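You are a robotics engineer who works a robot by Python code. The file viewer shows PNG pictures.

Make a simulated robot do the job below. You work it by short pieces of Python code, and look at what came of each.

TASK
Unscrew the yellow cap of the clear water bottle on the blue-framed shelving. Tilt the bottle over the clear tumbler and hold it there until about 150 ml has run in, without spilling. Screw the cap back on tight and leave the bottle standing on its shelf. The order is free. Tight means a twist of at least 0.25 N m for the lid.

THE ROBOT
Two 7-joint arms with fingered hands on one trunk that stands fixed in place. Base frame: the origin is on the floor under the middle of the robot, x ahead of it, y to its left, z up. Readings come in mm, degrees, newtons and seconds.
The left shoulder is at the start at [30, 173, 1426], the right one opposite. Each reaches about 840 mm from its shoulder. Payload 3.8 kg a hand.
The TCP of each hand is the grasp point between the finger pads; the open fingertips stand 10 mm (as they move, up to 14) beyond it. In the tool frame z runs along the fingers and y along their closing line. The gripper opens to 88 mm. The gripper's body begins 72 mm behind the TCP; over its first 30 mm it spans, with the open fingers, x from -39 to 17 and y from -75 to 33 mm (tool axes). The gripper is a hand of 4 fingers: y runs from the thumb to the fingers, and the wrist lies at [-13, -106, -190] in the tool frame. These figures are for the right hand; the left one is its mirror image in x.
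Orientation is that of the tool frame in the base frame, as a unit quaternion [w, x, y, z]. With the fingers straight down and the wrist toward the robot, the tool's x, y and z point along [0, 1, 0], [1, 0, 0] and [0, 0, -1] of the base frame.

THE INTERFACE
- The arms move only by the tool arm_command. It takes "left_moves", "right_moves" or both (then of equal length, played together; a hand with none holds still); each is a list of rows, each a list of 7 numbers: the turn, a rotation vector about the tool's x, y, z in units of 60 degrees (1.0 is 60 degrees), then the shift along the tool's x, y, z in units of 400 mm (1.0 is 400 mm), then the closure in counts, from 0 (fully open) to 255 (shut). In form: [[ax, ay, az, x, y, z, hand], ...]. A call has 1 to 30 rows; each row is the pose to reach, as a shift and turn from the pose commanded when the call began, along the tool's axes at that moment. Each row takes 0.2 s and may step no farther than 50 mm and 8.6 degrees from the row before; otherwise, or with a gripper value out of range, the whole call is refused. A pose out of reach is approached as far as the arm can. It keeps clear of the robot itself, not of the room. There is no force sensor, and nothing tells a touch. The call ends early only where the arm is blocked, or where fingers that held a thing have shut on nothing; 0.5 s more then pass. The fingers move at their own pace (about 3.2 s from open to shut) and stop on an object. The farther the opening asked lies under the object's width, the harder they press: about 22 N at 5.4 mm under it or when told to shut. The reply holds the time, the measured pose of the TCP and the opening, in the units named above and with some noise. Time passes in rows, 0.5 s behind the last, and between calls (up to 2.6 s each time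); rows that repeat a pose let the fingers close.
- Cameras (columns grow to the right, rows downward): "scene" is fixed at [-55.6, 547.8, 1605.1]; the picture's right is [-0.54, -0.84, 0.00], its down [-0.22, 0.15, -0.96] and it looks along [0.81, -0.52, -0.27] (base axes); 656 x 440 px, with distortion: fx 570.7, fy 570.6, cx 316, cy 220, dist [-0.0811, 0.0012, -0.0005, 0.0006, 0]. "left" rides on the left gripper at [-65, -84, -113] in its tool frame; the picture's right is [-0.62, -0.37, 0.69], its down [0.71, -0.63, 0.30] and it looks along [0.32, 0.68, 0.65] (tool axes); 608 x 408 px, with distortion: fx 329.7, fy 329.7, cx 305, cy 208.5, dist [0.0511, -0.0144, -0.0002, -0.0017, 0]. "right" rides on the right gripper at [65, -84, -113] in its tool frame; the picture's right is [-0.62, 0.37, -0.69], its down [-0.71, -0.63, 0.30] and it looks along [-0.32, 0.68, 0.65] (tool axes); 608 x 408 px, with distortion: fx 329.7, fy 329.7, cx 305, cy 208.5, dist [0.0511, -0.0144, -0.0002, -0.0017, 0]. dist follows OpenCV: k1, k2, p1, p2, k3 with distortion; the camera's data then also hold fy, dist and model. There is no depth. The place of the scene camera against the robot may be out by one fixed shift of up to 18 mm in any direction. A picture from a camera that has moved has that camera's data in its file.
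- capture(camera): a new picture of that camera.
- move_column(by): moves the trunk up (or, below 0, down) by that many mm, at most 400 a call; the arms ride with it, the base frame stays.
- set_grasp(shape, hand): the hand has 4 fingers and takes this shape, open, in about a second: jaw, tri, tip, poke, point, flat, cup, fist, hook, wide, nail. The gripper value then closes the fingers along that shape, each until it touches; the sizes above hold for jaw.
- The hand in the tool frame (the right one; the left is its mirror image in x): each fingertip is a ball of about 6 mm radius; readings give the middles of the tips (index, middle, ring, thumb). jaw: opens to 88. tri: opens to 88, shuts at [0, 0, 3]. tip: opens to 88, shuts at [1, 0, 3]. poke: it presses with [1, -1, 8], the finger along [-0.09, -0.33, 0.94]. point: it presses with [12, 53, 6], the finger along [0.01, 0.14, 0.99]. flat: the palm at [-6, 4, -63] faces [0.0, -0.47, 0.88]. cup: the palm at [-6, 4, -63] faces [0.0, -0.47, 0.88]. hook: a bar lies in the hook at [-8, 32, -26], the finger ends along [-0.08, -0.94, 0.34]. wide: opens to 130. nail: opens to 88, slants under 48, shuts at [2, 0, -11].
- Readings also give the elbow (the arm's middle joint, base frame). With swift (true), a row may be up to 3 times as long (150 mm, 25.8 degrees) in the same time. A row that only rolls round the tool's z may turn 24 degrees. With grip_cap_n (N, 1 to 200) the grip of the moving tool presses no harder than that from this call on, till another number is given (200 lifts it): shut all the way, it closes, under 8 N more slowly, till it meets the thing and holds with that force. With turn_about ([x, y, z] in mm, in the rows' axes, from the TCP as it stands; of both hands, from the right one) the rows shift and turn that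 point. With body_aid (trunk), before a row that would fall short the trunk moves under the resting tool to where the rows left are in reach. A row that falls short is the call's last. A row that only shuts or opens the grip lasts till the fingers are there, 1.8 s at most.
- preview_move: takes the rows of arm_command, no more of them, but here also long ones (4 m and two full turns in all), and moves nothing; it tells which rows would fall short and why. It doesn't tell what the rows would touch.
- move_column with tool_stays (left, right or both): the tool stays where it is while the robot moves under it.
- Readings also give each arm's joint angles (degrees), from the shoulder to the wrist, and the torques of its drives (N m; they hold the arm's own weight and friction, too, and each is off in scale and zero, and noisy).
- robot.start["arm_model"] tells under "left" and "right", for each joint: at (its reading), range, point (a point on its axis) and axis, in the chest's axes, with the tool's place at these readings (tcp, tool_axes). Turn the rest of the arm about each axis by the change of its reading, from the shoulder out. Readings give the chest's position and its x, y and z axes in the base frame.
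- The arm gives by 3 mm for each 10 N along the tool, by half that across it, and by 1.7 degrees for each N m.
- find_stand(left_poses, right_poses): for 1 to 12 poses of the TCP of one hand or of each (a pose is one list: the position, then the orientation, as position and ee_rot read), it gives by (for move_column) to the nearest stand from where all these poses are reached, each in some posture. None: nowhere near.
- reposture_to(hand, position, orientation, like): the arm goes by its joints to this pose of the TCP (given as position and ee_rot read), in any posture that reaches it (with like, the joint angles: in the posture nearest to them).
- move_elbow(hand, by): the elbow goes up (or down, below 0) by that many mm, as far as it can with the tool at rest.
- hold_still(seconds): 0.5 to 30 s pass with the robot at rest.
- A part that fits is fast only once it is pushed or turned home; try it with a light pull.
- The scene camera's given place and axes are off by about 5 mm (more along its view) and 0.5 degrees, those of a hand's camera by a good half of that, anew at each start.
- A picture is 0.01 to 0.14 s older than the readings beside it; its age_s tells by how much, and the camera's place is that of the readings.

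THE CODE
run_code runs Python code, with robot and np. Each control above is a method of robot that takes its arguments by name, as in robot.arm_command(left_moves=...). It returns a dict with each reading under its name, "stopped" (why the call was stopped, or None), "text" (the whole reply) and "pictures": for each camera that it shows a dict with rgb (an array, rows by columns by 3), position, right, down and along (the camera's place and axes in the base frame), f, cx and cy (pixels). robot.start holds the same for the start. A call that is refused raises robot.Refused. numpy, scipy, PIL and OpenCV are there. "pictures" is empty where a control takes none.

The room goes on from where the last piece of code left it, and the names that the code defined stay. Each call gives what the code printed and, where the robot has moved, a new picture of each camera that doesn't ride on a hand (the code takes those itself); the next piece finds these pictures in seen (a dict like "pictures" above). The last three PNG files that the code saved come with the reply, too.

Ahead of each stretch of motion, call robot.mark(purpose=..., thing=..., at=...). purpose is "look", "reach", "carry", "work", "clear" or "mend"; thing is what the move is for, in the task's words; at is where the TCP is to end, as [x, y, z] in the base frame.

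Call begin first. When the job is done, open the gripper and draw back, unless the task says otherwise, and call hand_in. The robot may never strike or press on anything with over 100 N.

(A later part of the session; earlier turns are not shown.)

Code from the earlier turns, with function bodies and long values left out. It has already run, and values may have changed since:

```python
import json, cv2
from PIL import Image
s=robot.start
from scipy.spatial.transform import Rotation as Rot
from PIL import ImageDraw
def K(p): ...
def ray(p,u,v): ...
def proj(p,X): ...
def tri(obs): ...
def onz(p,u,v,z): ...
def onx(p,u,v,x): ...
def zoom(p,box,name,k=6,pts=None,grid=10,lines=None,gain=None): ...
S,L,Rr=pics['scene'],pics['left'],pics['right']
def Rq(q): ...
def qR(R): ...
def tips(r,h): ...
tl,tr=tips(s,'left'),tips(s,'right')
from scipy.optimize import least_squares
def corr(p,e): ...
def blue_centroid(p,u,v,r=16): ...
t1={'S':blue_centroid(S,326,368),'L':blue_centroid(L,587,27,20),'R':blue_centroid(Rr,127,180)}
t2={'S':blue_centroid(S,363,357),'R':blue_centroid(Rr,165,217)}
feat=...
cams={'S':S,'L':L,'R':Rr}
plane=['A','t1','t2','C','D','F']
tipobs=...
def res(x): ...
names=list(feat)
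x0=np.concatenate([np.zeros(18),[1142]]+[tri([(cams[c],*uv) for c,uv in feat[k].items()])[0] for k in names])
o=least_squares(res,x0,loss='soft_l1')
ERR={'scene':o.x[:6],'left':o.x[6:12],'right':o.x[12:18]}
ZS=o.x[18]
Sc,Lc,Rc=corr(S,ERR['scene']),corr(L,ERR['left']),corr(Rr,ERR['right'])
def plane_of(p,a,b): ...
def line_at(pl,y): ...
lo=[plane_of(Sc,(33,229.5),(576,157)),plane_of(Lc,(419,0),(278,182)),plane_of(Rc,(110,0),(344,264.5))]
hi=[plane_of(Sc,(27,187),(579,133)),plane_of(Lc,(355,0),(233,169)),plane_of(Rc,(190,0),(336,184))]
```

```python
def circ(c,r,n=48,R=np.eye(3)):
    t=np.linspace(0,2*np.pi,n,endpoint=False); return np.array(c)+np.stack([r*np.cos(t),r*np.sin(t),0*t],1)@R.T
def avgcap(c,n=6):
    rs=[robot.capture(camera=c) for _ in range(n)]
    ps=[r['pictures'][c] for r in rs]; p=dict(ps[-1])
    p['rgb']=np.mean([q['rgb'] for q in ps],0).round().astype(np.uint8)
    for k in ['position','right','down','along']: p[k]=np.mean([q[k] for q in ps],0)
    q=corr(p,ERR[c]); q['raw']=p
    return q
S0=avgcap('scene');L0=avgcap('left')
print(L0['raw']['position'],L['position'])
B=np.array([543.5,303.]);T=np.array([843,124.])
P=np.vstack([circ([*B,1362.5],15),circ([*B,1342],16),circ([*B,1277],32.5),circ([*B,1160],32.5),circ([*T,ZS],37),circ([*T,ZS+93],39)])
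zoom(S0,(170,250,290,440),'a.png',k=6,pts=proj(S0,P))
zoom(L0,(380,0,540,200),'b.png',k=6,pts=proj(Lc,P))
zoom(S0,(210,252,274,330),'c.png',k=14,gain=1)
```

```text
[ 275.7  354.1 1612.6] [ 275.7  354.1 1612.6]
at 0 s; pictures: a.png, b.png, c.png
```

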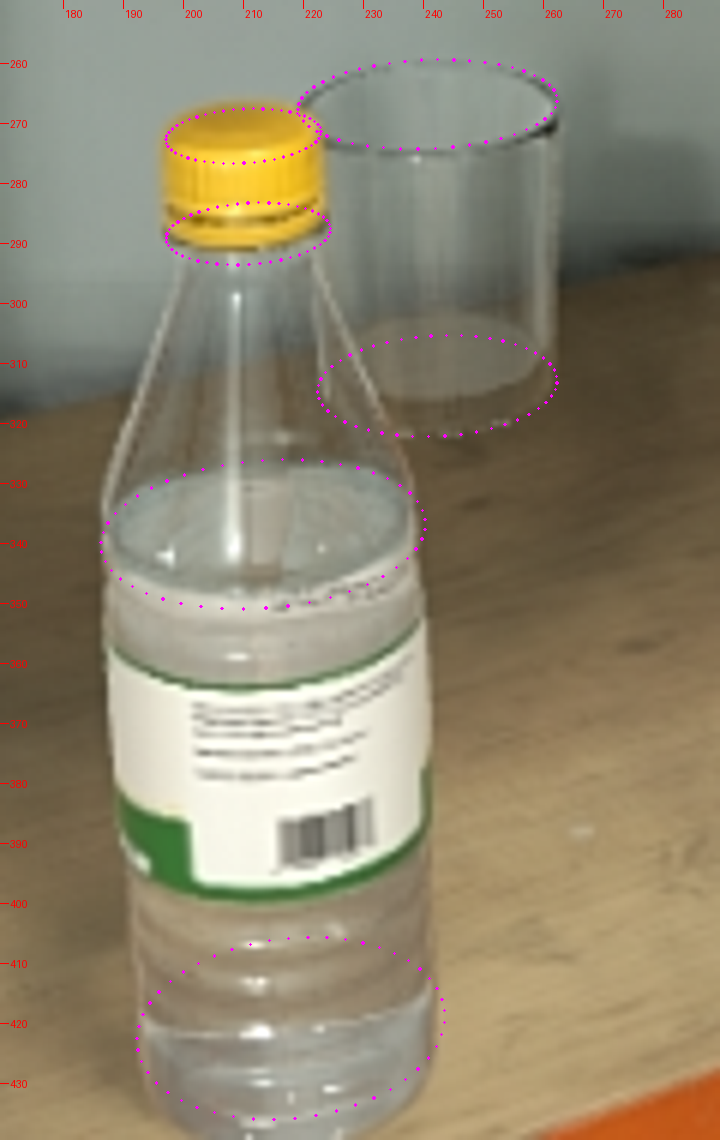

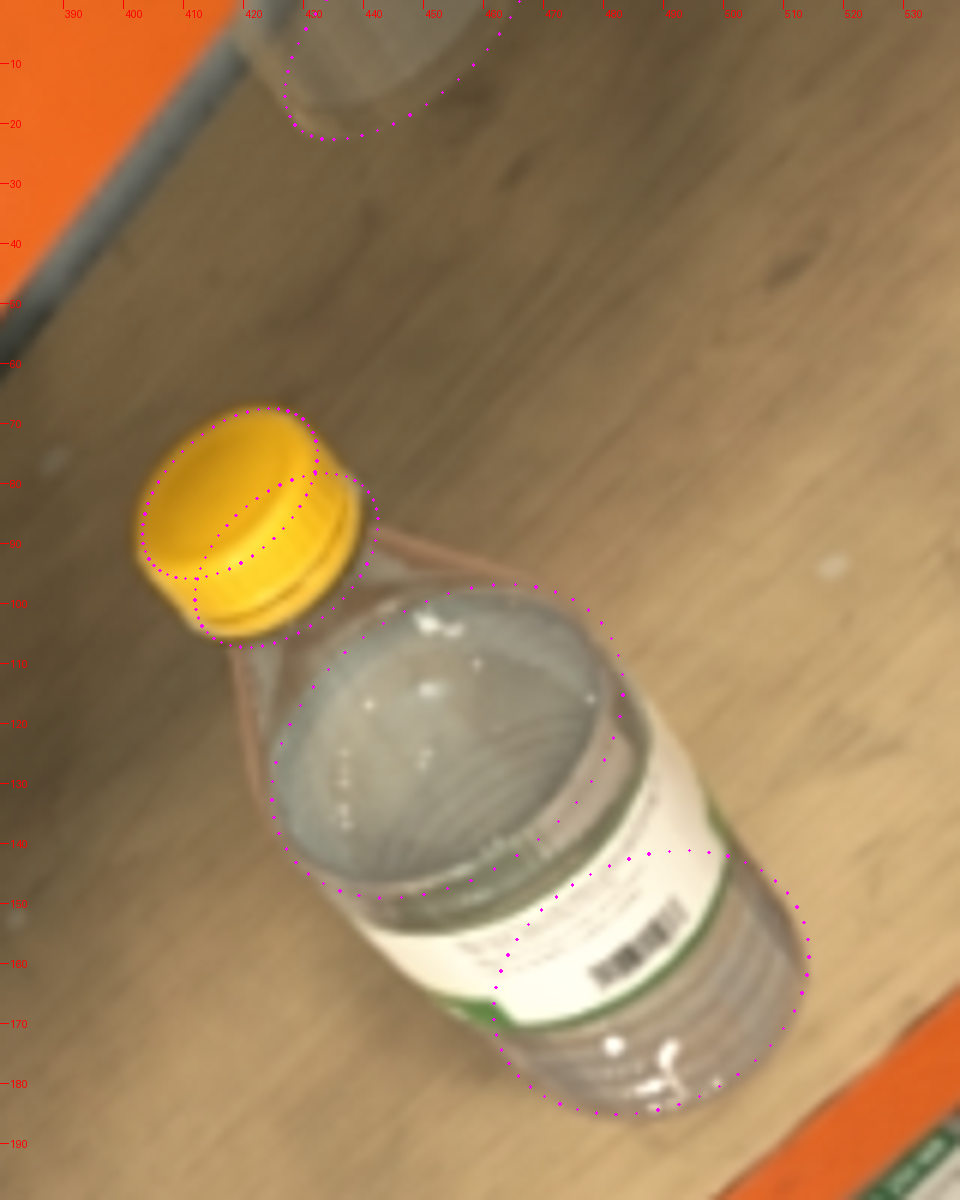

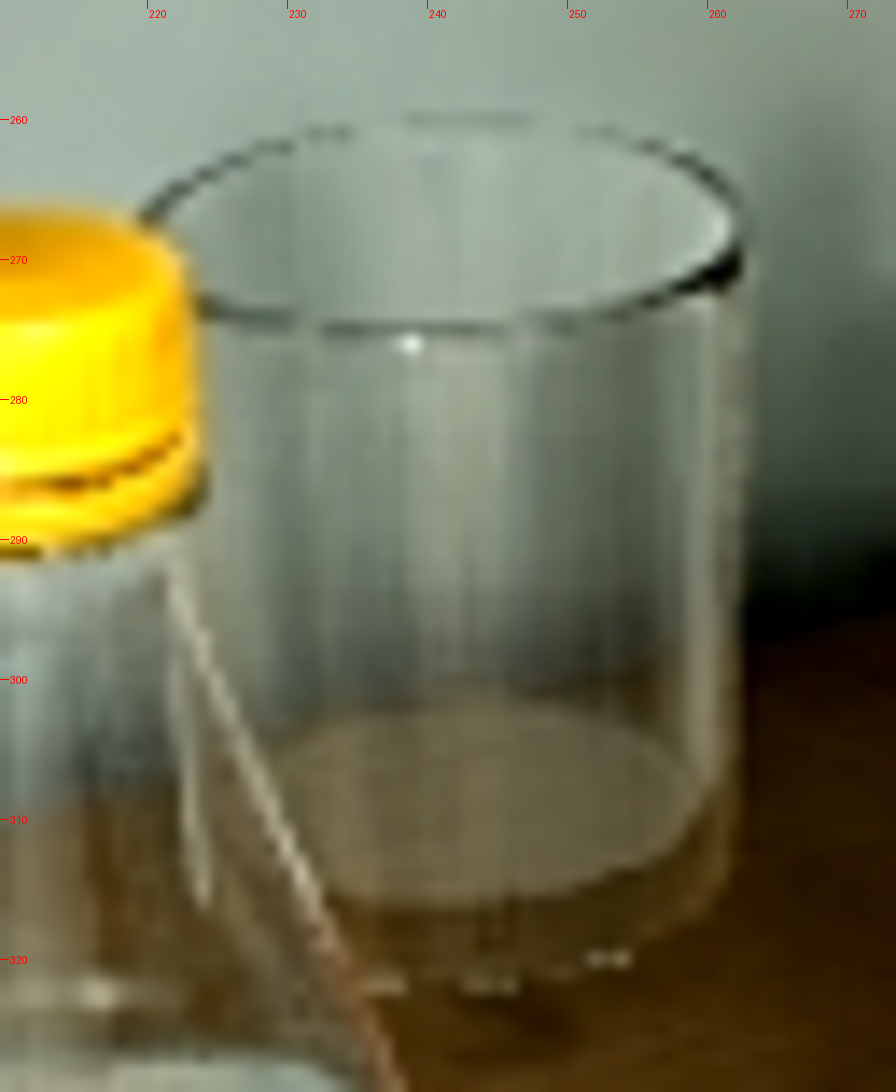

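```python
def ortho(p,O,ex,ey,xr,yr,k,name,circles=(),grid=10,pts=()):
    # picture resampled on plane O+a*ex+b*ey ; b upward
    a=np.arange(xr[0],xr[1],1/k);b=np.arange(yr[1],yr[0],-1/k)
    A,Bb=np.meshgrid(a,b);X=np.array(O)+A[...,None]*np.array(ex)+Bb[...,None]*np.array(ey)
    X=X-p['position'];C=np.stack([X@p['right'],X@p['down'],X@p['along']],-1)
    x=C[...,0]/C[...,2];y=C[...,1]/C[...,2];r2=x*x+y*y;k1,k2,p1,p2,_=p['dist'];g=1+k1*r2+k2*r2*r2
    u=p['f']*(x*g+2*p1*x*y+p2*(r2+2*x*x))+p['cx'];v=p['fy']*(y*g+p1*(r2+2*y*y)+2*p2*x*y)+p['cy']
    arr=cv2.remap(p['rgb'],u.astype(np.float32),v.astype(np.float32),cv2.INTER_CUBIC)
    im=Image.fromarray(arr);d=ImageDraw.Draw(im)
    f=lambda a,b:((a-xr[0])*k,(yr[1]-b)*k)
    for t in range(int(np.ceil(xr[0]/grid))*grid,int(xr[1]),grid):
        d.text((f(t,0)[0]+2,2),str(t),fill=(255,0,0));d.line([(f(t,0)[0],0),(f(t,0)[0],10)],fill=(255,0,0))
        for w in range(int(np.ceil(yr[0]/grid))*grid,int(yr[1]),grid):
            X,Y=f(t,w);d.rectangle([X-.5,Y-.5,X+.5,Y+.5],fill=(255,0,0))
    for w in range(int(np.ceil(yr[0]/grid))*grid,int(yr[1]),grid): d.text((2,f(0,w)[1]-5),str(w),fill=(255,0,0))
    for (a,b,r) in circles:
        X,Y=f(a,b);d.ellipse([X-r*k,Y-r*k,X+r*k,Y+r*k],outline=(0,255,0))
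    if name: im.save(name)
    return im
Rr0=Rq(s['right_ee_rot']);pr0=np.array(s['right_position'])
ortho(S0,pr0+3*Rr0[:,0],Rr0[:,1],-Rr0[:,2],(-190,90),(-30,220),4,'a.png',circles=[(0,22,32)],grid=20)
# bottle profile on plane facing the scene camera
dv=np.array([*(B-S0['position'][:2]),0]);dv/=np.linalg.norm(dv);ex=np.cross(dv,[0,0,1])
ortho(S0,[*B,ZS],ex,[0,0,1],(-60,60),(-20,230),5,'b.png')
AM=s['arm_model']
def fk(h,q,cz=1426.):
    m=AM[h];R=np.eye(3);t=np.zeros(3);pts=[];axs=[]
    for i in range(7):
        P=np.array(m['point'][i]);a=np.array(m['axis'][i]);a=a/np.linalg.norm(a)
        pts.append(R@P+t);axs.append(R@a)
        Ri=Rot.from_rotvec(a*np.radians(q[i]-m['at'][i])).as_matrix()
        t=t+R@(P-Ri@P);R=R@Ri
    off=np.array([0.9,0.8,cz])
    return R@np.array(m['tcp'])+t+off,R@np.array(m['tool_axes']).T,np.array(pts)+off,np.array(axs)
print(fk('left',s['left_joint angles'])[:3])
```

```text
(array([ 362.05,  419.83, 1500.35]), array([[ 0.,  1.,  0.],
       [ 1., -0., -0.],
       [-0.,  0., -1.]]), array([[  30.7 ,  119.9 , 1277.7 ],
       [  30.7 ,  174.1 , 1426.3 ],
       [  13.16,  199.73, 1517.9 ],
       [   1.89,  279.22, 1731.78],
       [  84.27,  338.05, 1740.47],
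       [ 256.04,  432.5 , 1690.14],
       [ 298.14,  432.48, 1634.25]]))
at 0 s; pictures: a.png, b.png
```

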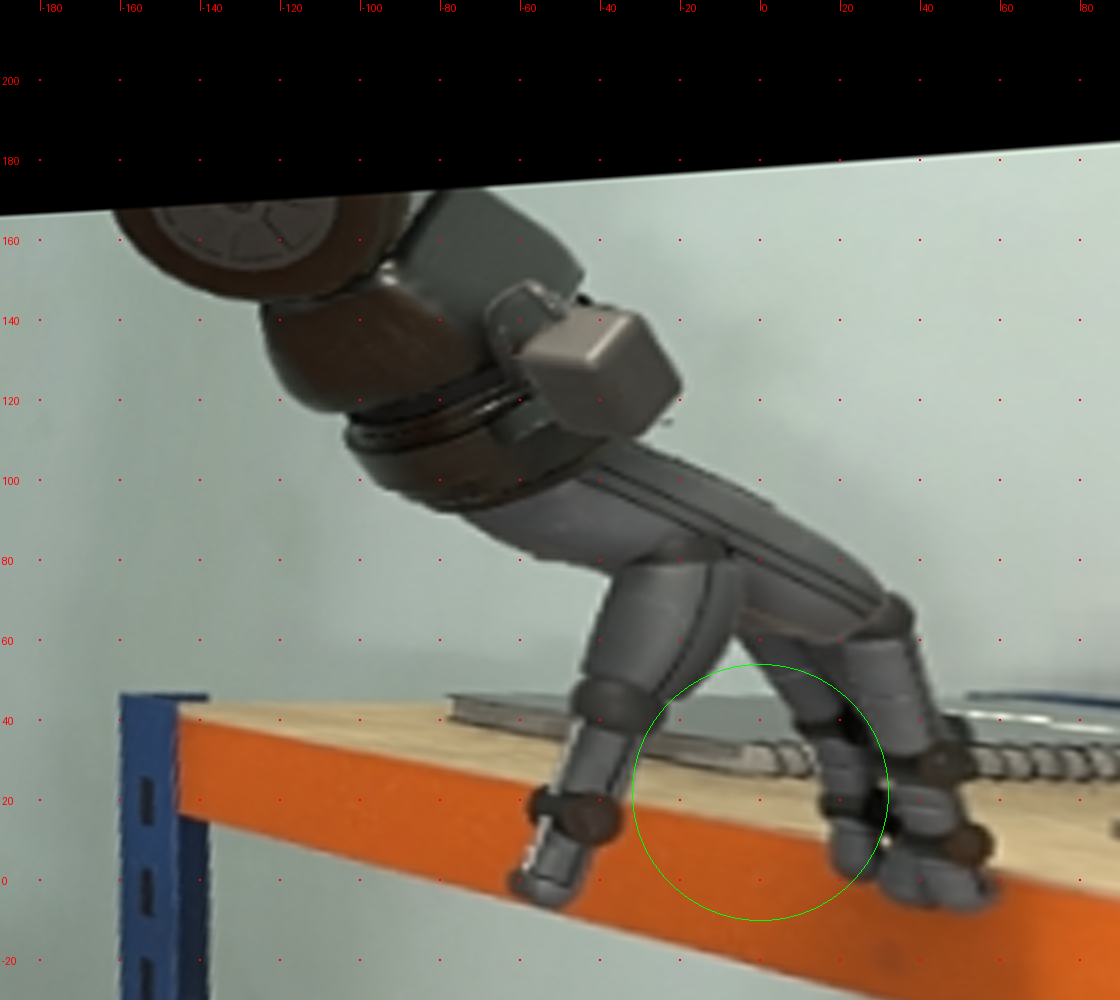

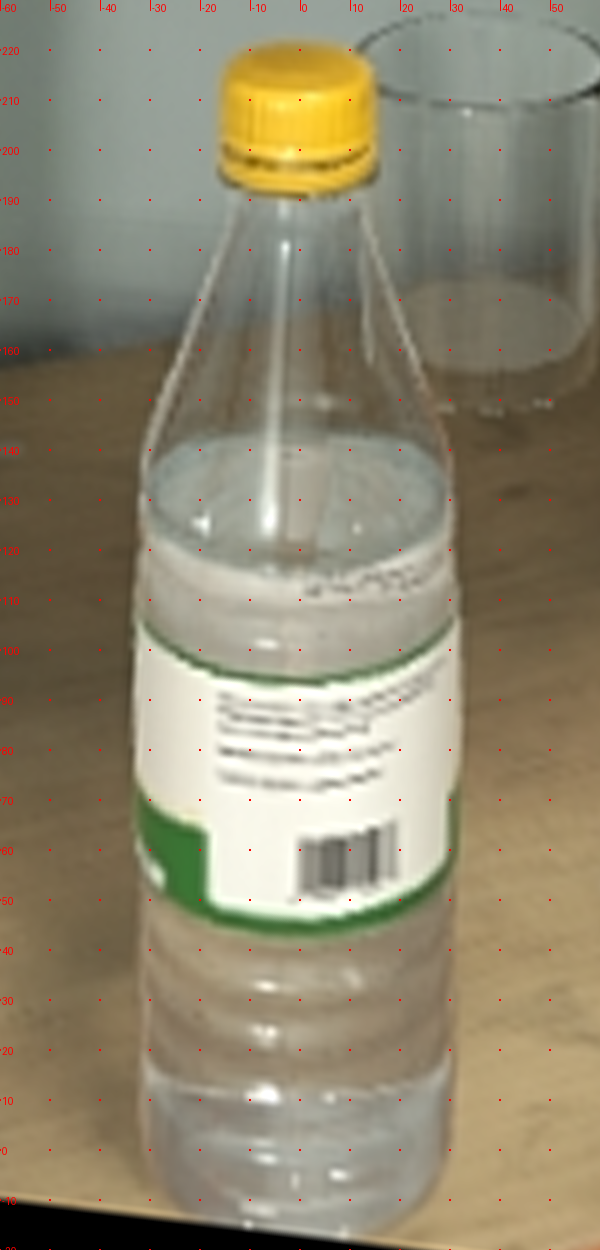

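```python
def Rz(a): return Rot.from_euler('z',a,degrees=True).as_matrix()
def Rax(ax,a): ax=np.array(ax,float); return Rot.from_rotvec(ax/np.linalg.norm(ax)*np.radians(a)).as_matrix()
RD=np.array([[0,1,0],[1,0,0],[0,0,-1.]]).T
def RL(psi): return Rz(psi)@np.array([[0,0,-1.],[0,1,0],[1,0,0]]).T
def rows_for(cur,poses,g):
    p0,R0=cur;out=[]
    for i,(p,R) in enumerate(poses):
        rv=np.degrees(Rot.from_matrix(R0.T@R).as_rotvec())
        if out:
            prev=np.array(out[-1][:3])*60;n=np.linalg.norm(rv)
            if n>1e-6:
                alt=rv-360*rv/n
                if np.linalg.norm(alt-prev)<np.linalg.norm(rv-prev): rv=alt
        out.append([*map(float,rv/60),*map(float,R0.T@(np.array(p)-p0)/400),float(g[i] if hasattr(g,'__len__') else g)])
    return out
def slerp(R0,R1,t): return R0@Rot.from_rotvec(Rot.from_matrix(R0.T@R1).as_rotvec()*t).as_matrix()
def ease(n,a=0.2):
    t=(np.arange(n)+.5)/n;v=np.minimum(1,np.minimum(t,1-t)/a);return np.cumsum(v)/v.sum()
def bez(P,t):
    P=[np.array(p,float) for p in P]
    while len(P)>1: P=[a+(b-a)*t for a,b in zip(P[:-1],P[1:])]
    return P[0]
def ik(h,p,R,q,cz=1426.,it=60):
    q=np.array(q,float)
    for _ in range(it):
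        P,Rc_,pts,ax=fk(h,q,cz)
        e=np.concatenate([(p-P)/300,Rot.from_matrix(R@Rc_.T).as_rotvec()])
        if np.linalg.norm(e)<1e-4: break
        J=np.vstack([np.cross(ax,P-pts).T/300,ax.T])
        dq=J.T@np.linalg.solve(J@J.T+1e-4*np.eye(6),e);dq*=min(1,0.15/np.abs(dq).max());q+=np.degrees(dq)
    return q,np.linalg.norm(e),pts
def track(h,poses,q,cz=1426.,every=4):
    for i,(p,R) in enumerate(poses):
        q,e,pts=ik(h,np.array(p),R,q,cz)
        if i%every==0 or i==len(poses)-1: print(i,q.round(0),'%.3f'%e,'elb',pts[3].round(0),'wr',pts[5].round(0))
    return q
CUR={'left':(np.array([362.1,419.5,1500.]),RD.copy()),'right':(np.array([429.4,6.6,1495.]),RD.copy())}
Rg=RL(-30);BT=np.array([0,1.5,-8.]);HG=100
pg=np.array([*B,ZS+HG])-Rg@BT; pre=pg-85*Rg[:,2]
path=[(bez([CUR['left'][0],[370,410,1330],pre],t),slerp(RD,Rg,t)) for t in ease(17)]
r=robot.preview_move(left_moves=rows_for(CUR['left'],path+[(pg,Rg)],0));print(r)
q=track('left',path+[(pg,Rg)],s['left_joint angles'])
```

```text
{'stopped': None, 'text': 'every row is in reach\nleft fingertips at the last pose, as now bent (base frame): [[575.0, 339.0, 1253.0], [576.0, 339.0, 1239.0], [574.0, 341.0, 1225.0], [525.0, 253.0, 1248.0]]', 'every row is in reach': '', 'left fingertips at the last pose, as now bent (base frame)': [[575.0, 339.0, 1253.0], [576.0, 339.0, 1239.0], [574.0, 341.0, 1225.0], [525.0, 253.0, 1248.0]], 'pictures': {}}
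0 [ 23. -11. -10. 106.   6.  44. -42.] 0.000 elb [   2.  280. 1732.] wr [ 255.  434. 1685.]
4 [ 17.  -7. -29. 119.  49.  34. -71.] 0.000 elb [  20.  299. 1725.] wr [ 225.  459. 1576.]
8 [  22.   14.  -37.  130.  104.   57. -105.] 0.000 elb [ 119.  334. 1694.] wr [ 209.  450. 1433.]
12 [  30.   39.  -25.  131.  133.   86. -105.] 0.000 elb [ 221.  372. 1599.] wr [ 229.  394. 1300.]
16 [  33.   52.  -13.  127.  147.   96. -101.] 0.000 elb [ 259.  379. 1533.] wr [ 259.  343. 1235.]
17 [  26.   55.   -6.  118.  157.   88. -103.] 0.000 elb [ 286.  347. 1527.] wr [ 332.  301. 1235.]
at 0 s; pictures: scene
```

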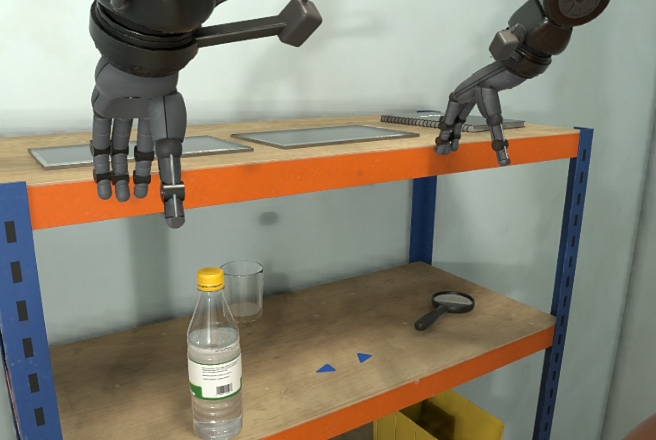

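```python
def swivel(h,pts):
    S_,E,W=pts[1],pts[3],pts[5];u=(W-S_)/np.linalg.norm(W-S_)
    up=np.array([0,0,1.])-u[2]*u;up/=np.linalg.norm(up);out=np.cross(up,u)*(1 if h=='left' else -1)
    return np.degrees(np.arctan2((E-S_)@out,(E-S_)@up))
def iks(h,p,R,sw,q0,cz=1426.):
    def f(q):
        P,Rc_,pts,ax=fk(h,q,cz)
        return np.concatenate([(p-P)/3,np.degrees(Rot.from_matrix(R@Rc_.T).as_rotvec()),[(swivel(h,pts)-sw)*.5]])
    q=np.array(q0,float)
    for _ in range(80):
        e=f(q)
        if np.linalg.norm(e)<.02: break
        J=np.array([(f(q+d*.01)-e)/.01 for d in np.eye(7)]).T
        dq=-np.linalg.solve(J.T@J+1e-3*np.eye(7),J.T@e);q+=dq*min(1,10/np.abs(dq).max())
    return q,np.linalg.norm(e),fk(h,q,cz)[2]
def pour_pose(lip,phi,th,psi_rel=-37,pitch=0):
    # bottle upright with the hand's yaw phi+90+psi_rel, then tilted by th toward azimuth phi
    d=Rz(phi)@[1,0,0];ax=np.cross([0,0,1],d);Rt=Rax(ax,th)
    R=Rt@RL(phi+90+psi_rel)
    a=Rt@[0,0,1.];mouth=np.array(lip)-11*(Rt@d)
    return mouth-(213-HG)*a-R@BT,R
for cz in (1426,1306):
  print('cz',cz)
  for nm,(p,R) in {'grasp':(pg,Rg),'hold':(np.array([350,110,cz-176.]),RL(-80)),'prepour':pour_pose([790,190,1350],-65,30),'pour':pour_pose([837,137,1265],-65,85)}.items():
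    qq=q.copy()
    for sw in (20,50,80,110):
        qq,e,pts=iks('left',p,R,sw,qq,cz);print(nm,sw,qq.round(0),'%.2f'%e,pts[3].round(0),pts[5].round(0))
```

```text
cz 1426
grasp 20 [  32.   55.    0.  118.  155.   86. -107.] 0.00 [ 273.  368. 1521.] [ 332.  301. 1235.]
grasp 50 [  60.   62.   32.  118.  145.   73. -131.] 0.00 [ 198.  450. 1458.] [ 332.  301. 1235.]
grasp 80 [  79.   79.   55.  118.  141.   57. -154.] 0.00 [ 123.  477. 1358.] [ 332.  301. 1235.]
grasp 110 [  89.  102.   72.  118.  146.   41. -183.] 0.00 [  68.  442. 1247.] [ 332.  301. 1235.]
hold 20 [  42.   55.   -0.  139.  100.   79. -120.] 0.01 [ 243.  405. 1507.] [ 213.  279. 1237.]
hold 50 [  73.   62.   29.  139.   94.   50. -124.] 0.00 [ 137.  480. 1446.] [ 213.  279. 1237.]
hold 80 [  95.   80.   50.  139.   85.   21. -123.] 0.01 [  31.  489. 1349.] [ 213.  278. 1237.]
hold 110 [ 110.  102.   62.  139.  108.   -9. -154.] 0.01 [ -45.  431. 1243.] [ 213.  278. 1237.]
prepour 20 [   7.   74.   -1.   67.  199.   61. -149.] 0.00 [ 348.  229. 1465.] [ 561.  185. 1258.]
prepour 50 [  23.   78.   29.   67.  183.   64. -168.] 0.01 [ 334.  289. 1425.] [ 561.  185. 1258.]
prepour 80 [  35.   88.   56.   67.  167.   63. -187.] 0.00 [ 313.  320. 1362.] [ 561.  185. 1258.]
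prepour 110 [  40.  103.   81.   67.  152.   57. -206.] 0.00 [ 291.  313. 1292.] [ 561.  185. 1258.]
pour 20 [   4.   76.   -1.   57.  205.   54. -211.] 0.01 [ 351.  209. 1461.] [ 593.  164. 1288.]
pour 50 [  17.   79.   29.   57.  188.   58. -228.] 0.01 [ 344.  258. 1427.] [ 593.  164. 1288.]
pour 80 [  27.   89.   57.   57.  171.   58. -245.] 0.01 [ 331.  284. 1374.] [ 593.  164. 1288.]
pour 110 [  32.  102.   83.   57.  154.   54. -262.] 0.00 [ 317.  279. 1315.] [ 593.  164. 1288.]
cz 1306
grasp 20 [  28.   34.    3.  128.  160.   75. -105.] 0.00 [ 216.  349. 1507.] [ 332.  301. 1235.]
grasp 50 [  65.   45.   47.  128.  159.   65. -133.] 0.00 [ 157.  446. 1431.] [ 332.  301. 1235.]
grasp 80 [  81.   68.   71.  128.  162.   55. -163.] 0.00 [ 111.  488. 1310.] [ 332.  301. 1235.]
grasp 110 [  86.   93.   87.  128.  172.   49. -198.] 0.00 [  89.  466. 1178.] [ 332.  301. 1235.]
hold 20 [  42.   55.   -0.  139.  100.   79. -120.] 0.01 [ 243.  405. 1387.] [ 213.  279. 1117.]
hold 50 [  73.   62.   29.  139.   94.   50. -124.] 0.00 [ 137.  480. 1326.] [ 213.  279. 1117.]
hold 80 [  95.   80.   50.  139.   85.   21. -123.] 0.01 [  31.  489. 1229.] [ 213.  278. 1117.]
hold 110 [ 110.  102.   62.  139.  108.   -9. -154.] 0.01 [ -45.  431. 1123.] [ 213.  278. 1117.]
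prepour 20 [   3.   58.   -0.   76.  205.   56. -156.] 0.00 [ 323.  236. 1433.] [ 561.  185. 1258.]
prepour 50 [  22.   63.   34.   76.  193.   62. -177.] 0.00 [ 317.  305. 1385.] [ 561.  185. 1258.]
prepour 80 [  35.   76.   63.   76.  179.   64. -199.] 0.01 [ 309.  340. 1309.] [ 561.  185. 1258.]
prepour 110 [  39.   94.   87.   76.  166.   61. -220.] 0.00 [ 302.  333. 1226.] [ 561.  185. 1258.]
pour 20 [  -0.   61.   -0.   65.  212.   49. -219.] 0.00 [ 330.  215. 1424.] [ 593.  164. 1288.]
pour 50 [  16.   66.   33.   65.  198.   56. -238.] 0.00 [ 330.  273. 1384.] [ 593.  164. 1288.]
pour 80 [  27.   77.   63.   65.  183.   60. -257.] 0.01 [ 328.  302. 1320.] [ 593.  164. 1288.]
pour 110 [  31.   92.   89.   65.  168.   58. -276.] 0.00 [ 326.  296. 1251.] [ 593.  164. 1288.]
at 0 s; pictures: none, as the robot has not moved
```

```python
def handpts(h,P,R):
    sx=1 if h=='right' else -1
    loc=np.array([[20*sx,62,9],[-39*sx,62,9],[0,-57,9],[20*sx,45,-70],[-39*sx,45,-70],[85*sx,-84,-113]])
    return P+loc@R.T
for psi,back in ((-30,85),(-40,100)):
  Rg=RL(psi);pg=np.array([*B,ZS+HG])-Rg@BT; pre=pg-back*Rg[:,2]
  for sw in (40,70):
    qpre,e,pts=iks('left',pre,Rg,sw,[60,60,30,127,-40,-75,55]);print(psi,sw,qpre,e,pts[3])
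    q0=np.array(s['left_joint angles'])
    for t in np.linspace(0,1,7):
        P,R_,pts,_=fk('left',q0+(qpre-q0)*t);print('  ',P.round(0),handpts('left',P,R_)[:,0].max().round(0),pts[3].round(0))
print('right')
for cap in ([340,60,1350],[340,110,1330]):
  for sw in (20,50):
    print(cap,sw)
    qq=np.array(s['right_joint angles'])
    for yaw in range(-90,271,30):
        qq,e,pts=iks('right',np.array(cap,float),Rz(yaw)@RD,sw,qq);print('  ',yaw,qq.round(0),'%.2f'%e,pts[3].round(0),pts[5].round(0))
```

```text
-30 40 [ 68.51  55.71  26.08 126.68 -45.19 -76.66  55.59] 4.8035678002376e-05 [ 149.41  470.49 1483.51]
   [ 362.  420. 1500.] 424.0 [   2.  279. 1732.]
   [ 411.  452. 1420.] 476.0 [  60.  303. 1723.]
   [ 448.  463. 1340.] 514.0 [ 108.  335. 1697.]
   [ 476.  446. 1270.] 540.0 [ 142.  372. 1658.]
   [ 492.  407. 1226.] 552.0 [ 161.  410. 1607.]
   [ 494.  363. 1219.] 545.0 [ 163.  444. 1547.]
   [ 476.  340. 1248.] 515.0 [ 149.  470. 1484.]
-30 70 [ 90.85  72.12  51.54 126.68 -48.75 -56.27  35.15] 9.317137657671386e-05 [  53.88  495.83 1391.98]
   [ 362.  420. 1500.] 424.0 [   2.  279. 1732.]
   [ 405.  439. 1394.] 468.0 [  72.  310. 1718.]
   [ 430.  432. 1286.] 494.0 [ 123.  356. 1678.]
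   [ 445.  396. 1199.] 510.0 [ 146.  408. 1619.]
   [ 460.  346. 1160.] 525.0 [ 140.  455. 1547.]
   [ 477.  316. 1180.] 534.0 [ 106.  487. 1469.]
   [ 476.  340. 1248.] 515.0 [  54.  496. 1392.]
-40 40 [ 76.72  54.94  30.3  119.42 -62.25 -63.02  66.72] 0.00035920786914057343 [ 112.84  482.49 1484.27]
   [ 362.  420. 1500.] 424.0 [   2.  279. 1732.]
   [ 403.  462. 1422.] 467.0 [  59.  303. 1723.]
   [ 437.  481. 1343.] 502.0 [ 104.  337. 1697.]
   [ 464.  471. 1271.] 528.0 [ 134.  377. 1657.]
   [ 482.  435. 1223.] 543.0 [ 145.  419. 1606.]
   [ 487.  390. 1215.] 542.0 [ 138.  456. 1547.]
   [ 472.  361. 1248.] 519.0 [ 113.  482. 1484.]
-40 70 [ 96.9   72.23  56.31 119.42 -66.59 -38.81  51.98] 0.00025345856467573984 [  22.46  496.71 1393.47]
   [ 362.  420. 1500.] 424.0 [   2.  279. 1732.]
   [ 398.  444. 1395.] 460.0 [  72.  310. 1718.]
   [ 418.  444. 1288.] 482.0 [ 121.  358. 1678.]
   [ 433.  413. 1199.] 498.0 [ 139.  413. 1618.]
   [ 450.  367. 1156.] 515.0 [ 125.  461. 1545.]
   [ 471.  339. 1176.] 531.0 [  83.  491. 1468.]
   [ 472.  361. 1248.] 519.0 [  22.  497. 1393.]
right
[340, 60, 1350] 20
   -90 [-43.  45.  10.  97. -37.  91. 161.] 0.02 [ 212.  -74. 1677.] [ 327.  166. 1540.]
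   -60 [-44.  39.  13. 109. -51.  81. 145.] 0.00 [ 191.  -95. 1697.] [ 276.  145. 1540.]
   -30 [-42.  32.  15. 122. -65.  66. 129.] 0.00 [ 172. -131. 1715.] [ 242.  102. 1540.]
   0 [-36.  24.  16. 131. -79.  47. 111.] 0.01 [ 154. -174. 1726.] [ 234.   47. 1540.]
   30 [-30.  18.  13. 135. -86.  24.  85.] 0.01 [ 141. -206. 1729.] [ 255.   -4. 1540.]
   60 [-26.  18.   6. 131.  -2.   9. -29.] 0.01 [ 146. -217. 1726.] [ 298.  -38. 1540.]
   90 [-24.  23.   3. 122.  28.  31. -87.] 0.01 [ 173. -210. 1715.] [ 353.  -46. 1540.]
   120 [ -24.   30.    2.  109.   22.   53. -107.] 0.00 [ 208. -188. 1698.] [ 404.  -25. 1540.]
   150 [ -26.   39.    3.   97.   14.   73. -123.] 0.00 [ 236. -155. 1677.] [ 438.   18. 1540.]
   180 [ -30.   45.    4.   88.    4.   88. -141.] 0.00 [ 249. -119. 1660.] [ 446.   73. 1540.]
   210 [ -35.   49.    5.   85.   -9.   96. -160.] 0.00 [ 247.  -88. 1653.] [ 425.  124. 1540.]
   240 [ -40.   49.    7.   88.  -23.   97. -180.] 0.01 [ 232.  -72. 1660.] [ 382.  158. 1540.]
   270 [ -43.   45.   10.   97.  -37.   91. -199.] 0.00 [ 212.  -74. 1677.] [ 327.  166. 1540.]
[340, 60, 1350] 50
   -90 [-19.  56.  47.  97. -53. 108. 178.] 0.00 [ 288. -121. 1617.] [ 327.  166. 1540.]
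   -60 [-16.  52.  51. 109. -67. 102. 158.] 0.01 [ 280. -140. 1631.] [ 276.  145. 1540.]
   -30 [ -9.  47.  57. 122. -80.  92. 137.] 0.01 [ 271. -178. 1644.] [ 242.  102. 1540.]
   0 [  2.  41.  64. 131. -91.  75. 114.] 0.00 [ 257. -230. 1652.] [ 234.   47. 1540.]
   30 [ 15.  36.  68. 135. -95.  52.  85.] 0.01 [ 234. -280. 1655.] [ 255.   -4. 1540.]
   60 [ 23.  35.  66. 132. -77.  31.  37.] 0.00 [ 222. -305. 1652.] [ 298.  -38. 1540.]
   90 [ 21.  36.  59. 122. -31.  32. -34.] 0.01 [ 234. -301. 1644.] [ 353.  -46. 1540.]
   120 [ 13.  41.  51. 109. -14.  51. -75.] 0.01 [ 261. -273. 1631.] [ 404.  -25. 1540.]
   150 [  3.  48.  45.  97. -13.  72. -99.] 0.00 [ 287. -229. 1617.] [ 438.   18. 1540.]
   180 [  -6.   53.   42.   88.  -18.   90. -119.] 0.01 [ 301. -181. 1605.] [ 446.   73. 1540.]
   210 [ -13.   57.   42.   85.  -27.  103. -140.] 0.01 [ 303. -143. 1600.] [ 425.  124. 1540.]
   240 [ -18.   58.   43.   88.  -40.  108. -161.] 0.02 [ 296. -122. 1605.] [ 382.  158. 1540.]
   270 [ -19.   56.   47.   97.  -53.  108. -182.] 0.01 [ 288. -121. 1617.] [ 327.  166. 1540.]
[340, 110, 1330] 20
   -90 [-47.  54.  10.  87. -36.  93. 163.] 0.00 [ 219.  -32. 1649.] [ 327.  216. 1520.]
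   -60 [-48.  48.  12. 100. -50.  82. 146.] 0.00 [ 201.  -50. 1674.] [ 276.  195. 1520.]
   -30 [-46.  40.  14. 114. -64.  68. 131.] 0.00 [ 186.  -84. 1696.] [ 242.  152. 1520.]
   0 [-42.  33.  15. 125. -79.  50. 116.] 0.01 [ 177. -125. 1712.] [ 234.   97. 1520.]
   30 [-36.  27.  13. 130. -92.  27.  96.] 0.00 [ 171. -162. 1718.] [ 255.   46. 1520.]
   60 [-30.  26.   8. 128. -41.   6.  14.] 0.02 [ 177. -180. 1715.] [ 298.   12. 1520.]
   90 [-28.  30.   5. 118.  29.  25. -84.] 0.01 [ 199. -177. 1703.] [ 353.    4. 1520.]
   120 [ -27.   37.    4.  105.   23.   49. -104.] 0.00 [ 228. -155. 1683.] [ 404.   25. 1520.]
   150 [ -30.   46.    4.   92.   15.   70. -120.] 0.01 [ 251. -121. 1658.] [ 438.   68. 1520.]
   180 [ -34.   53.    5.   81.    5.   87. -137.] 0.00 [ 261.  -82. 1636.] [ 446.  123. 1520.]
   210 [ -39.   57.    6.   76.   -7.   97. -157.] 0.00 [ 255.  -49. 1625.] [ 425.  174. 1520.]
   240 [ -43.   58.    8.   78.  -21.   99. -178.] 0.02 [ 239.  -31. 1630.] [ 382.  208. 1520.]
   270 [ -47.   54.   10.   87.  -36.   93. -197.] 0.01 [ 219.  -32. 1649.] [ 327.  216. 1520.]
[340, 110, 1330] 50
   -90 [-26.  63.  43.  87. -54. 108. 178.] 0.00 [ 289.  -72. 1595.] [ 327.  216. 1520.]
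   -60 [-24.  59.  47. 100. -68. 103. 158.] 0.00 [ 284.  -90. 1612.] [ 276.  195. 1520.]
   -30 [-19.  54.  51. 114. -81.  92. 139.] 0.01 [ 281. -125. 1627.] [ 242.  152. 1520.]
   0 [-10.  48.  56. 125. -93.  77. 118.] 0.00 [ 276. -175. 1638.] [ 234.   97. 1520.]
   30 [  2.  43.  59. 130. -99.  55.  92.] 0.00 [ 266. -227. 1643.] [ 255.   46. 1520.]
   60 [  9.  41.  57. 128. -88.  33.  50.] 0.02 [ 258. -259. 1641.] [ 298.   12. 1520.]
   90 [ 10.  42.  52. 118. -40.  29. -23.] 0.00 [ 266. -260. 1632.] [ 353.    4. 1520.]
   120 [  4.  47.  47. 105. -16.  47. -70.] 0.00 [ 285. -233. 1618.] [ 404.   25. 1520.]
   150 [ -5.  54.  42.  92. -14.  70. -96.] 0.00 [ 304. -187. 1601.] [ 438.   68. 1520.]
   180 [ -13.   60.   40.   81.  -18.   89. -117.] 0.02 [ 311. -137. 1585.] [ 446.  123. 1520.]
   210 [ -20.   64.   40.   76.  -27.  103. -139.] 0.00 [ 307.  -95. 1578.] [ 425.  174. 1520.]
   240 [ -25.   65.   41.   78.  -40.  109. -161.] 0.00 [ 297.  -73. 1581.] [ 382.  208. 1520.]
   270 [ -26.   63.   43.   87.  -54.  108. -182.] 0.02 [ 289.  -72. 1595.] [ 327.  216. 1520.]
at 0 s; pictures: none, as the robot has not moved
```

```python
BOX={'shelf':([497,-375,ZS-42],[892,527,ZS]),'upper':([498,-375,1453],[892,527,1500]),'postL':([495,488,0],[535,530,1500]),'postR':([495,-380,0],[535,-335,1500]),'wall':([895,-2000,0],[1000,2000,3000])}
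def dbox(X,b): return np.linalg.norm(np.maximum(0,np.maximum(np.array(b[0])-X,X-np.array(b[1]))),axis=-1)
def hand_sph(h,P,R,w=88):
    sx=1 if h=='right' else -1;t=w/2+6
    L_=[(5,t,3,7),(-9,t,3,7),(-23,t,1,7),(0,-t,2,8),(0,-42,-15,9),(0,-36,-43,11),(0,-25,-65,15),(10,45,-28,9),(-28,45,-28,9),(10,30,-65,10),(-30,30,-65,10),
        (-10,0,-80,28),(-12,-35,-95,30),(-13,-60,-128,42),(-13,-80,-155,42),(-13,-106,-190,52),(69,-92,-121,22),(35,-80,-125,12)]
    A=np.array(L_,float);A[:,0]*=sx
    return P+A[:,:3]@R.T,A[:,3]
def arm_sph(pts):
    X=np.vstack([np.linspace(pts[3],pts[5],8),np.linspace(pts[1],pts[3],8)]);return X,np.r_[np.linspace(60,45,8),[60]*8]
def clear(X,r): return {k:round(float((dbox(X,b)-r).min())) for k,b in BOX.items() if k!='postR'}
def dcyl(X,c,rad,z0,z1): return np.hypot(np.maximum(0,np.hypot(X[:,0]-c[0],X[:,1]-c[1])-rad),np.maximum(0,np.maximum(z0-X[:,2],X[:,2]-z1)))
Rg=RL(-35);pg=np.array([*B,ZS+HG])-Rg@BT; pre=pg-125*Rg[:,2]+[0,0,15]
qpre,e,pts=iks('left',pre,Rg,50,[60,60,30,127,-40,-75,55]);print(pre,qpre,e,pts[3])
for t in np.linspace(0,1,11):
    P,R_,pts,_=fk('left',q0+(qpre-q0)*t);X,r_=hand_sph('left',P,R_);print(P.round(0),clear(X,r_),(dcyl(X,B,33,ZS,1365)-r_).min().round(0))
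```

```text
[ 446.8   368.88 1262.71] [ 89.85  57.53  42.27 126.43 -59.47 -58.35  56.34] 0.0075895569718752035 [  55.34  494.56 1470.11]
[ 362.  420. 1500.] {'shelf': 353, 'upper': 79, 'postL': 87, 'wall': 476} 185.0
[ 384.  443. 1446.] {'shelf': 293, 'upper': 57, 'postL': 59, 'wall': 454} 158.0
[ 402.  459. 1391.] {'shelf': 235, 'upper': 51, 'postL': 41, 'wall': 437} 149.0
[ 416.  467. 1336.] {'shelf': 180, 'upper': 62, 'postL': 25, 'wall': 424} 145.0
[ 427.  464. 1285.] {'shelf': 130, 'upper': 90, 'postL': 15, 'wall': 413} 143.0
[ 436.  450. 1241.] {'shelf': 86, 'upper': 124, 'postL': 13, 'wall': 405} 133.0
[ 444.  429. 1210.] {'shelf': 53, 'upper': 153, 'postL': 17, 'wall': 398} 116.0
[ 451.  404. 1195.] {'shelf': 34, 'upper': 169, 'postL': 32, 'wall': 394} 95.0
[ 456.  381. 1200.] {'shelf': 33, 'upper': 182, 'postL': 48, 'wall': 392} 78.0
[ 456.  368. 1224.] {'shelf': 51, 'upper': 195, 'postL': 63, 'wall': 396} 72.0
[ 447.  369. 1263.] {'shelf': 87, 'upper': 178, 'postL': 71, 'wall': 410} 84.0
at 0 s; pictures: none, as the robot has not moved
```

```python
for psi,pre_ in ((-25,[425,345,1270]),(-30,[420,350,1275]),(-20,[425,340,1275])):
    qpre,e,pts=iks('left',np.array(pre_,float),RL(psi),50,[60,60,30,127,-40,-75,55]);print(pre_,qpre,e,pts[3])
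    cs=[]
    for t in np.linspace(0,1,21):
        P,R_,pts,_=fk('left',q0+(qpre-q0)*t);X,r_=hand_sph('left',P,R_);cs.append(list(clear(X,r_).values())+[(dcyl(X,B,33,ZS,1365)-r_).min()])
    print(np.min(cs,0))
```

```text
[425, 345, 1270] [ 85.59  57.36  38.09 137.88 -46.46 -75.8   43.4 ] 0.000853172944410256 [  74.6   492.47 1470.24]
[ 42.    47.    22.   405.    62.89]
[420, 350, 1275] [ 91.34  56.26  41.61 136.31 -52.87 -66.86  47.37] 5.1622574794035503e-05 [  47.68  494.08 1476.73]
[ 45.   52.   31.  416.   70.4]
[425, 340, 1275] [ 80.5   57.19  35.93 140.69 -39.97 -84.91  40.87] 0.01583986754058923 [  98.56  487.97 1472.08]
[ 50.    42.    15.   395.    56.68]
at 0 s; pictures: none, as the robot has not moved
```

```python
pre=np.array([420,350,1275.]);Rg=RL(-30)
qpre,e,pts=iks('left',pre,Rg,50,[60,60,30,127,-40,-75,55])
pg=np.array([*B,ZS+HG])-Rg@BT
robot.mark(purpose='reach',thing='clear water bottle',at=[float(v) for v in pg])
r=robot.reposture_to(hand='left',position=[float(v) for v in pre],orientation=[float(v) for v in qR(Rg)],like=[float(v) for v in qpre])
print(r['text'])
CUR['left']=(pre.copy(),Rg.copy())
L1=avgcap('left',4)
P=np.vstack([circ([*B,1362.5],15),circ([*B,1345],16),circ([*B,1277],31.5),circ([*B,1160],31.5),circ([*T,ZS],37),circ([*T,ZS+92],39)])
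zoom(L1,(0,0,608,408),'a.png',k=2,pts=proj(L1,P),grid=50)
```

```text
clock: 3.1
left_position: [419.9, 349.2, 1274.6]
left_ee_rot: [0.683, 0.182, 0.683, -0.184]
left_width: 87.7
left_shape: jaw
left_fingertips: [[-5.5, 48.3, 1.8], [8.7, 50.6, 3.0], [22.7, 49.9, 0.4], [-0.1, -50.3, 1.0]]
left_joint angles: [91.5, 56.2, 42.0, 136.3, -52.8, -66.6, 47.6]
left_joint torques: [-2.1, -11.41, 4.37, 0.88, -0.46, -0.77, -0.04]
left_elbow: [47.0, 490.2, 1477.6]
right_position: [429.5, 7.0, 1494.5]
right_ee_rot: [0.0, 0.707, 0.707, 0.0]
right_width: 87.8
right_shape: jaw
right_fingertips: [[4.5, 48.7, 2.1], [-8.9, 49.1, 3.0], [-23.2, 50.4, -0.3], [-0.3, -50.4, 0.6]]
right_joint angles: [-52.7, 13.5, -14.8, 107.2, -45.9, 48.9, 60.0]
right_joint torques: [-2.15, -5.35, 1.22, -4.1, -0.46, -0.21, -0.02]
right_elbow: [103.9, -198.4, 1738.6]
trunk travel left (down, up): [-433.0, 157.0]
chest position: [0.0, 0.2, 1424.8]
chest axes: [[1.0, 0.0, -0.0002], [0.0, 1.0, -0.0001], [0.0002, 0.0001, 1.0]]
at 3 s; pictures: scene, a.png
```

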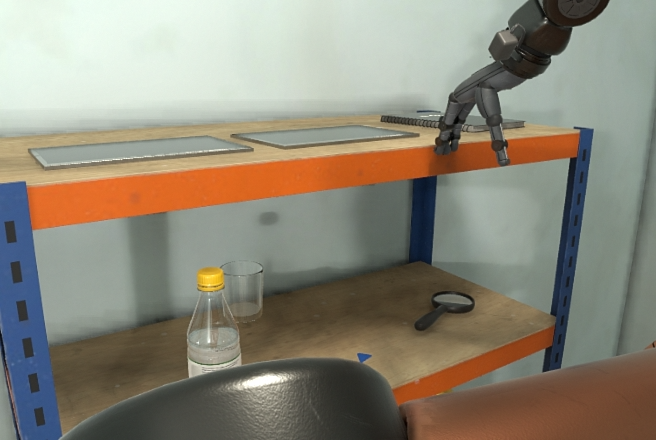

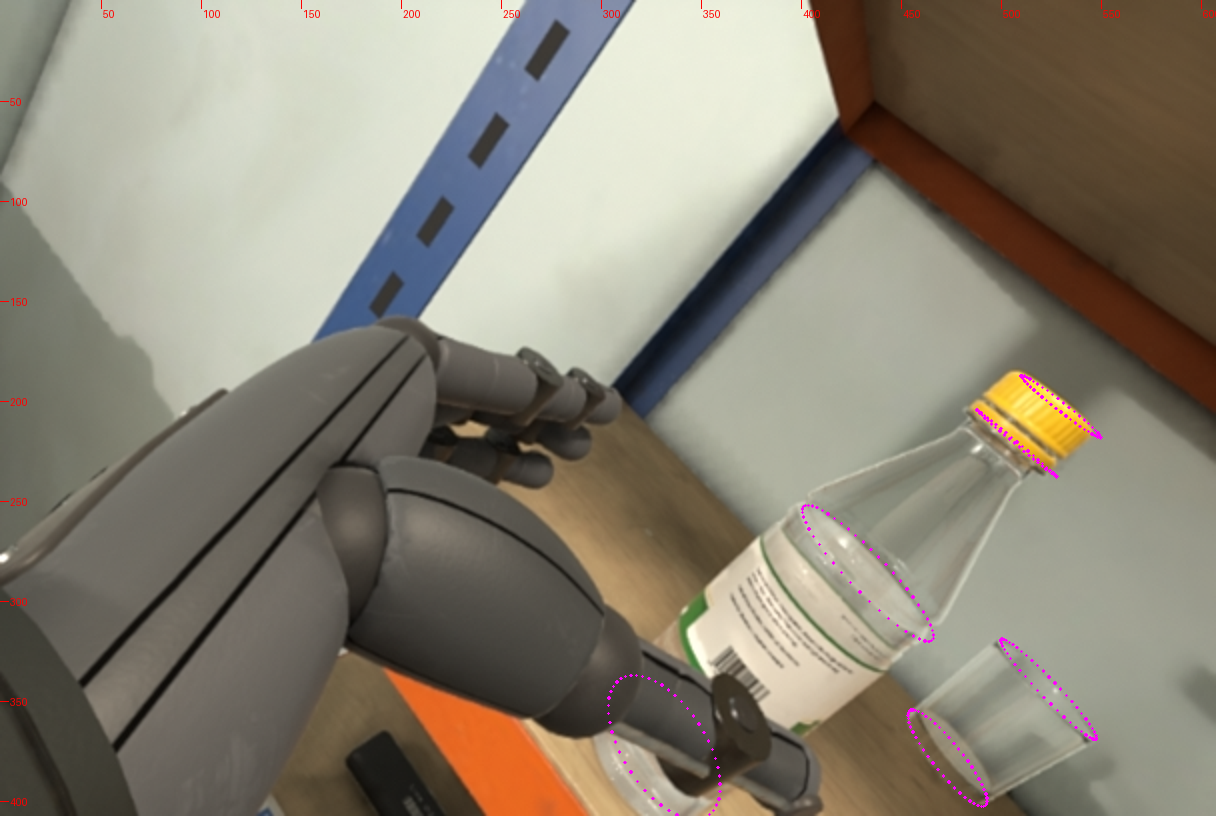

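```python
def facing(p,c,z0,xr,yr,k,name,**kw):
    dv=np.array([*(np.array(c[:2])-p['position'][:2]),0]);dv/=np.linalg.norm(dv);ex=np.cross(dv,[0,0,1])
    print('view',dv,'right',ex,'cam',p['position'])
    return ortho(p,[c[0],c[1],z0],ex,[0,0,1],xr,yr,k,name,**kw)
facing(L1,B,ZS,(-60,60),(-20,230),5,'a.png')
facing(L1,T,ZS,(-60,60),(-20,120),7,'b.png')
facing(L1,B,ZS,(-30,30),(175,225),16,'c.png',grid=5)
```

```text
view [ 0.99 -0.14  0.  ] right [-0.14 -0.99  0.  ] cam [ 277.61  340.05 1338.19]
view [ 0.93 -0.36  0.  ] right [-0.36 -0.93  0.  ] cam [ 277.61  340.05 1338.19]
view [ 0.99 -0.14  0.  ] right [-0.14 -0.99  0.  ] cam [ 277.61  340.05 1338.19]
at 3 s; pictures: a.png, b.png, c.png
```

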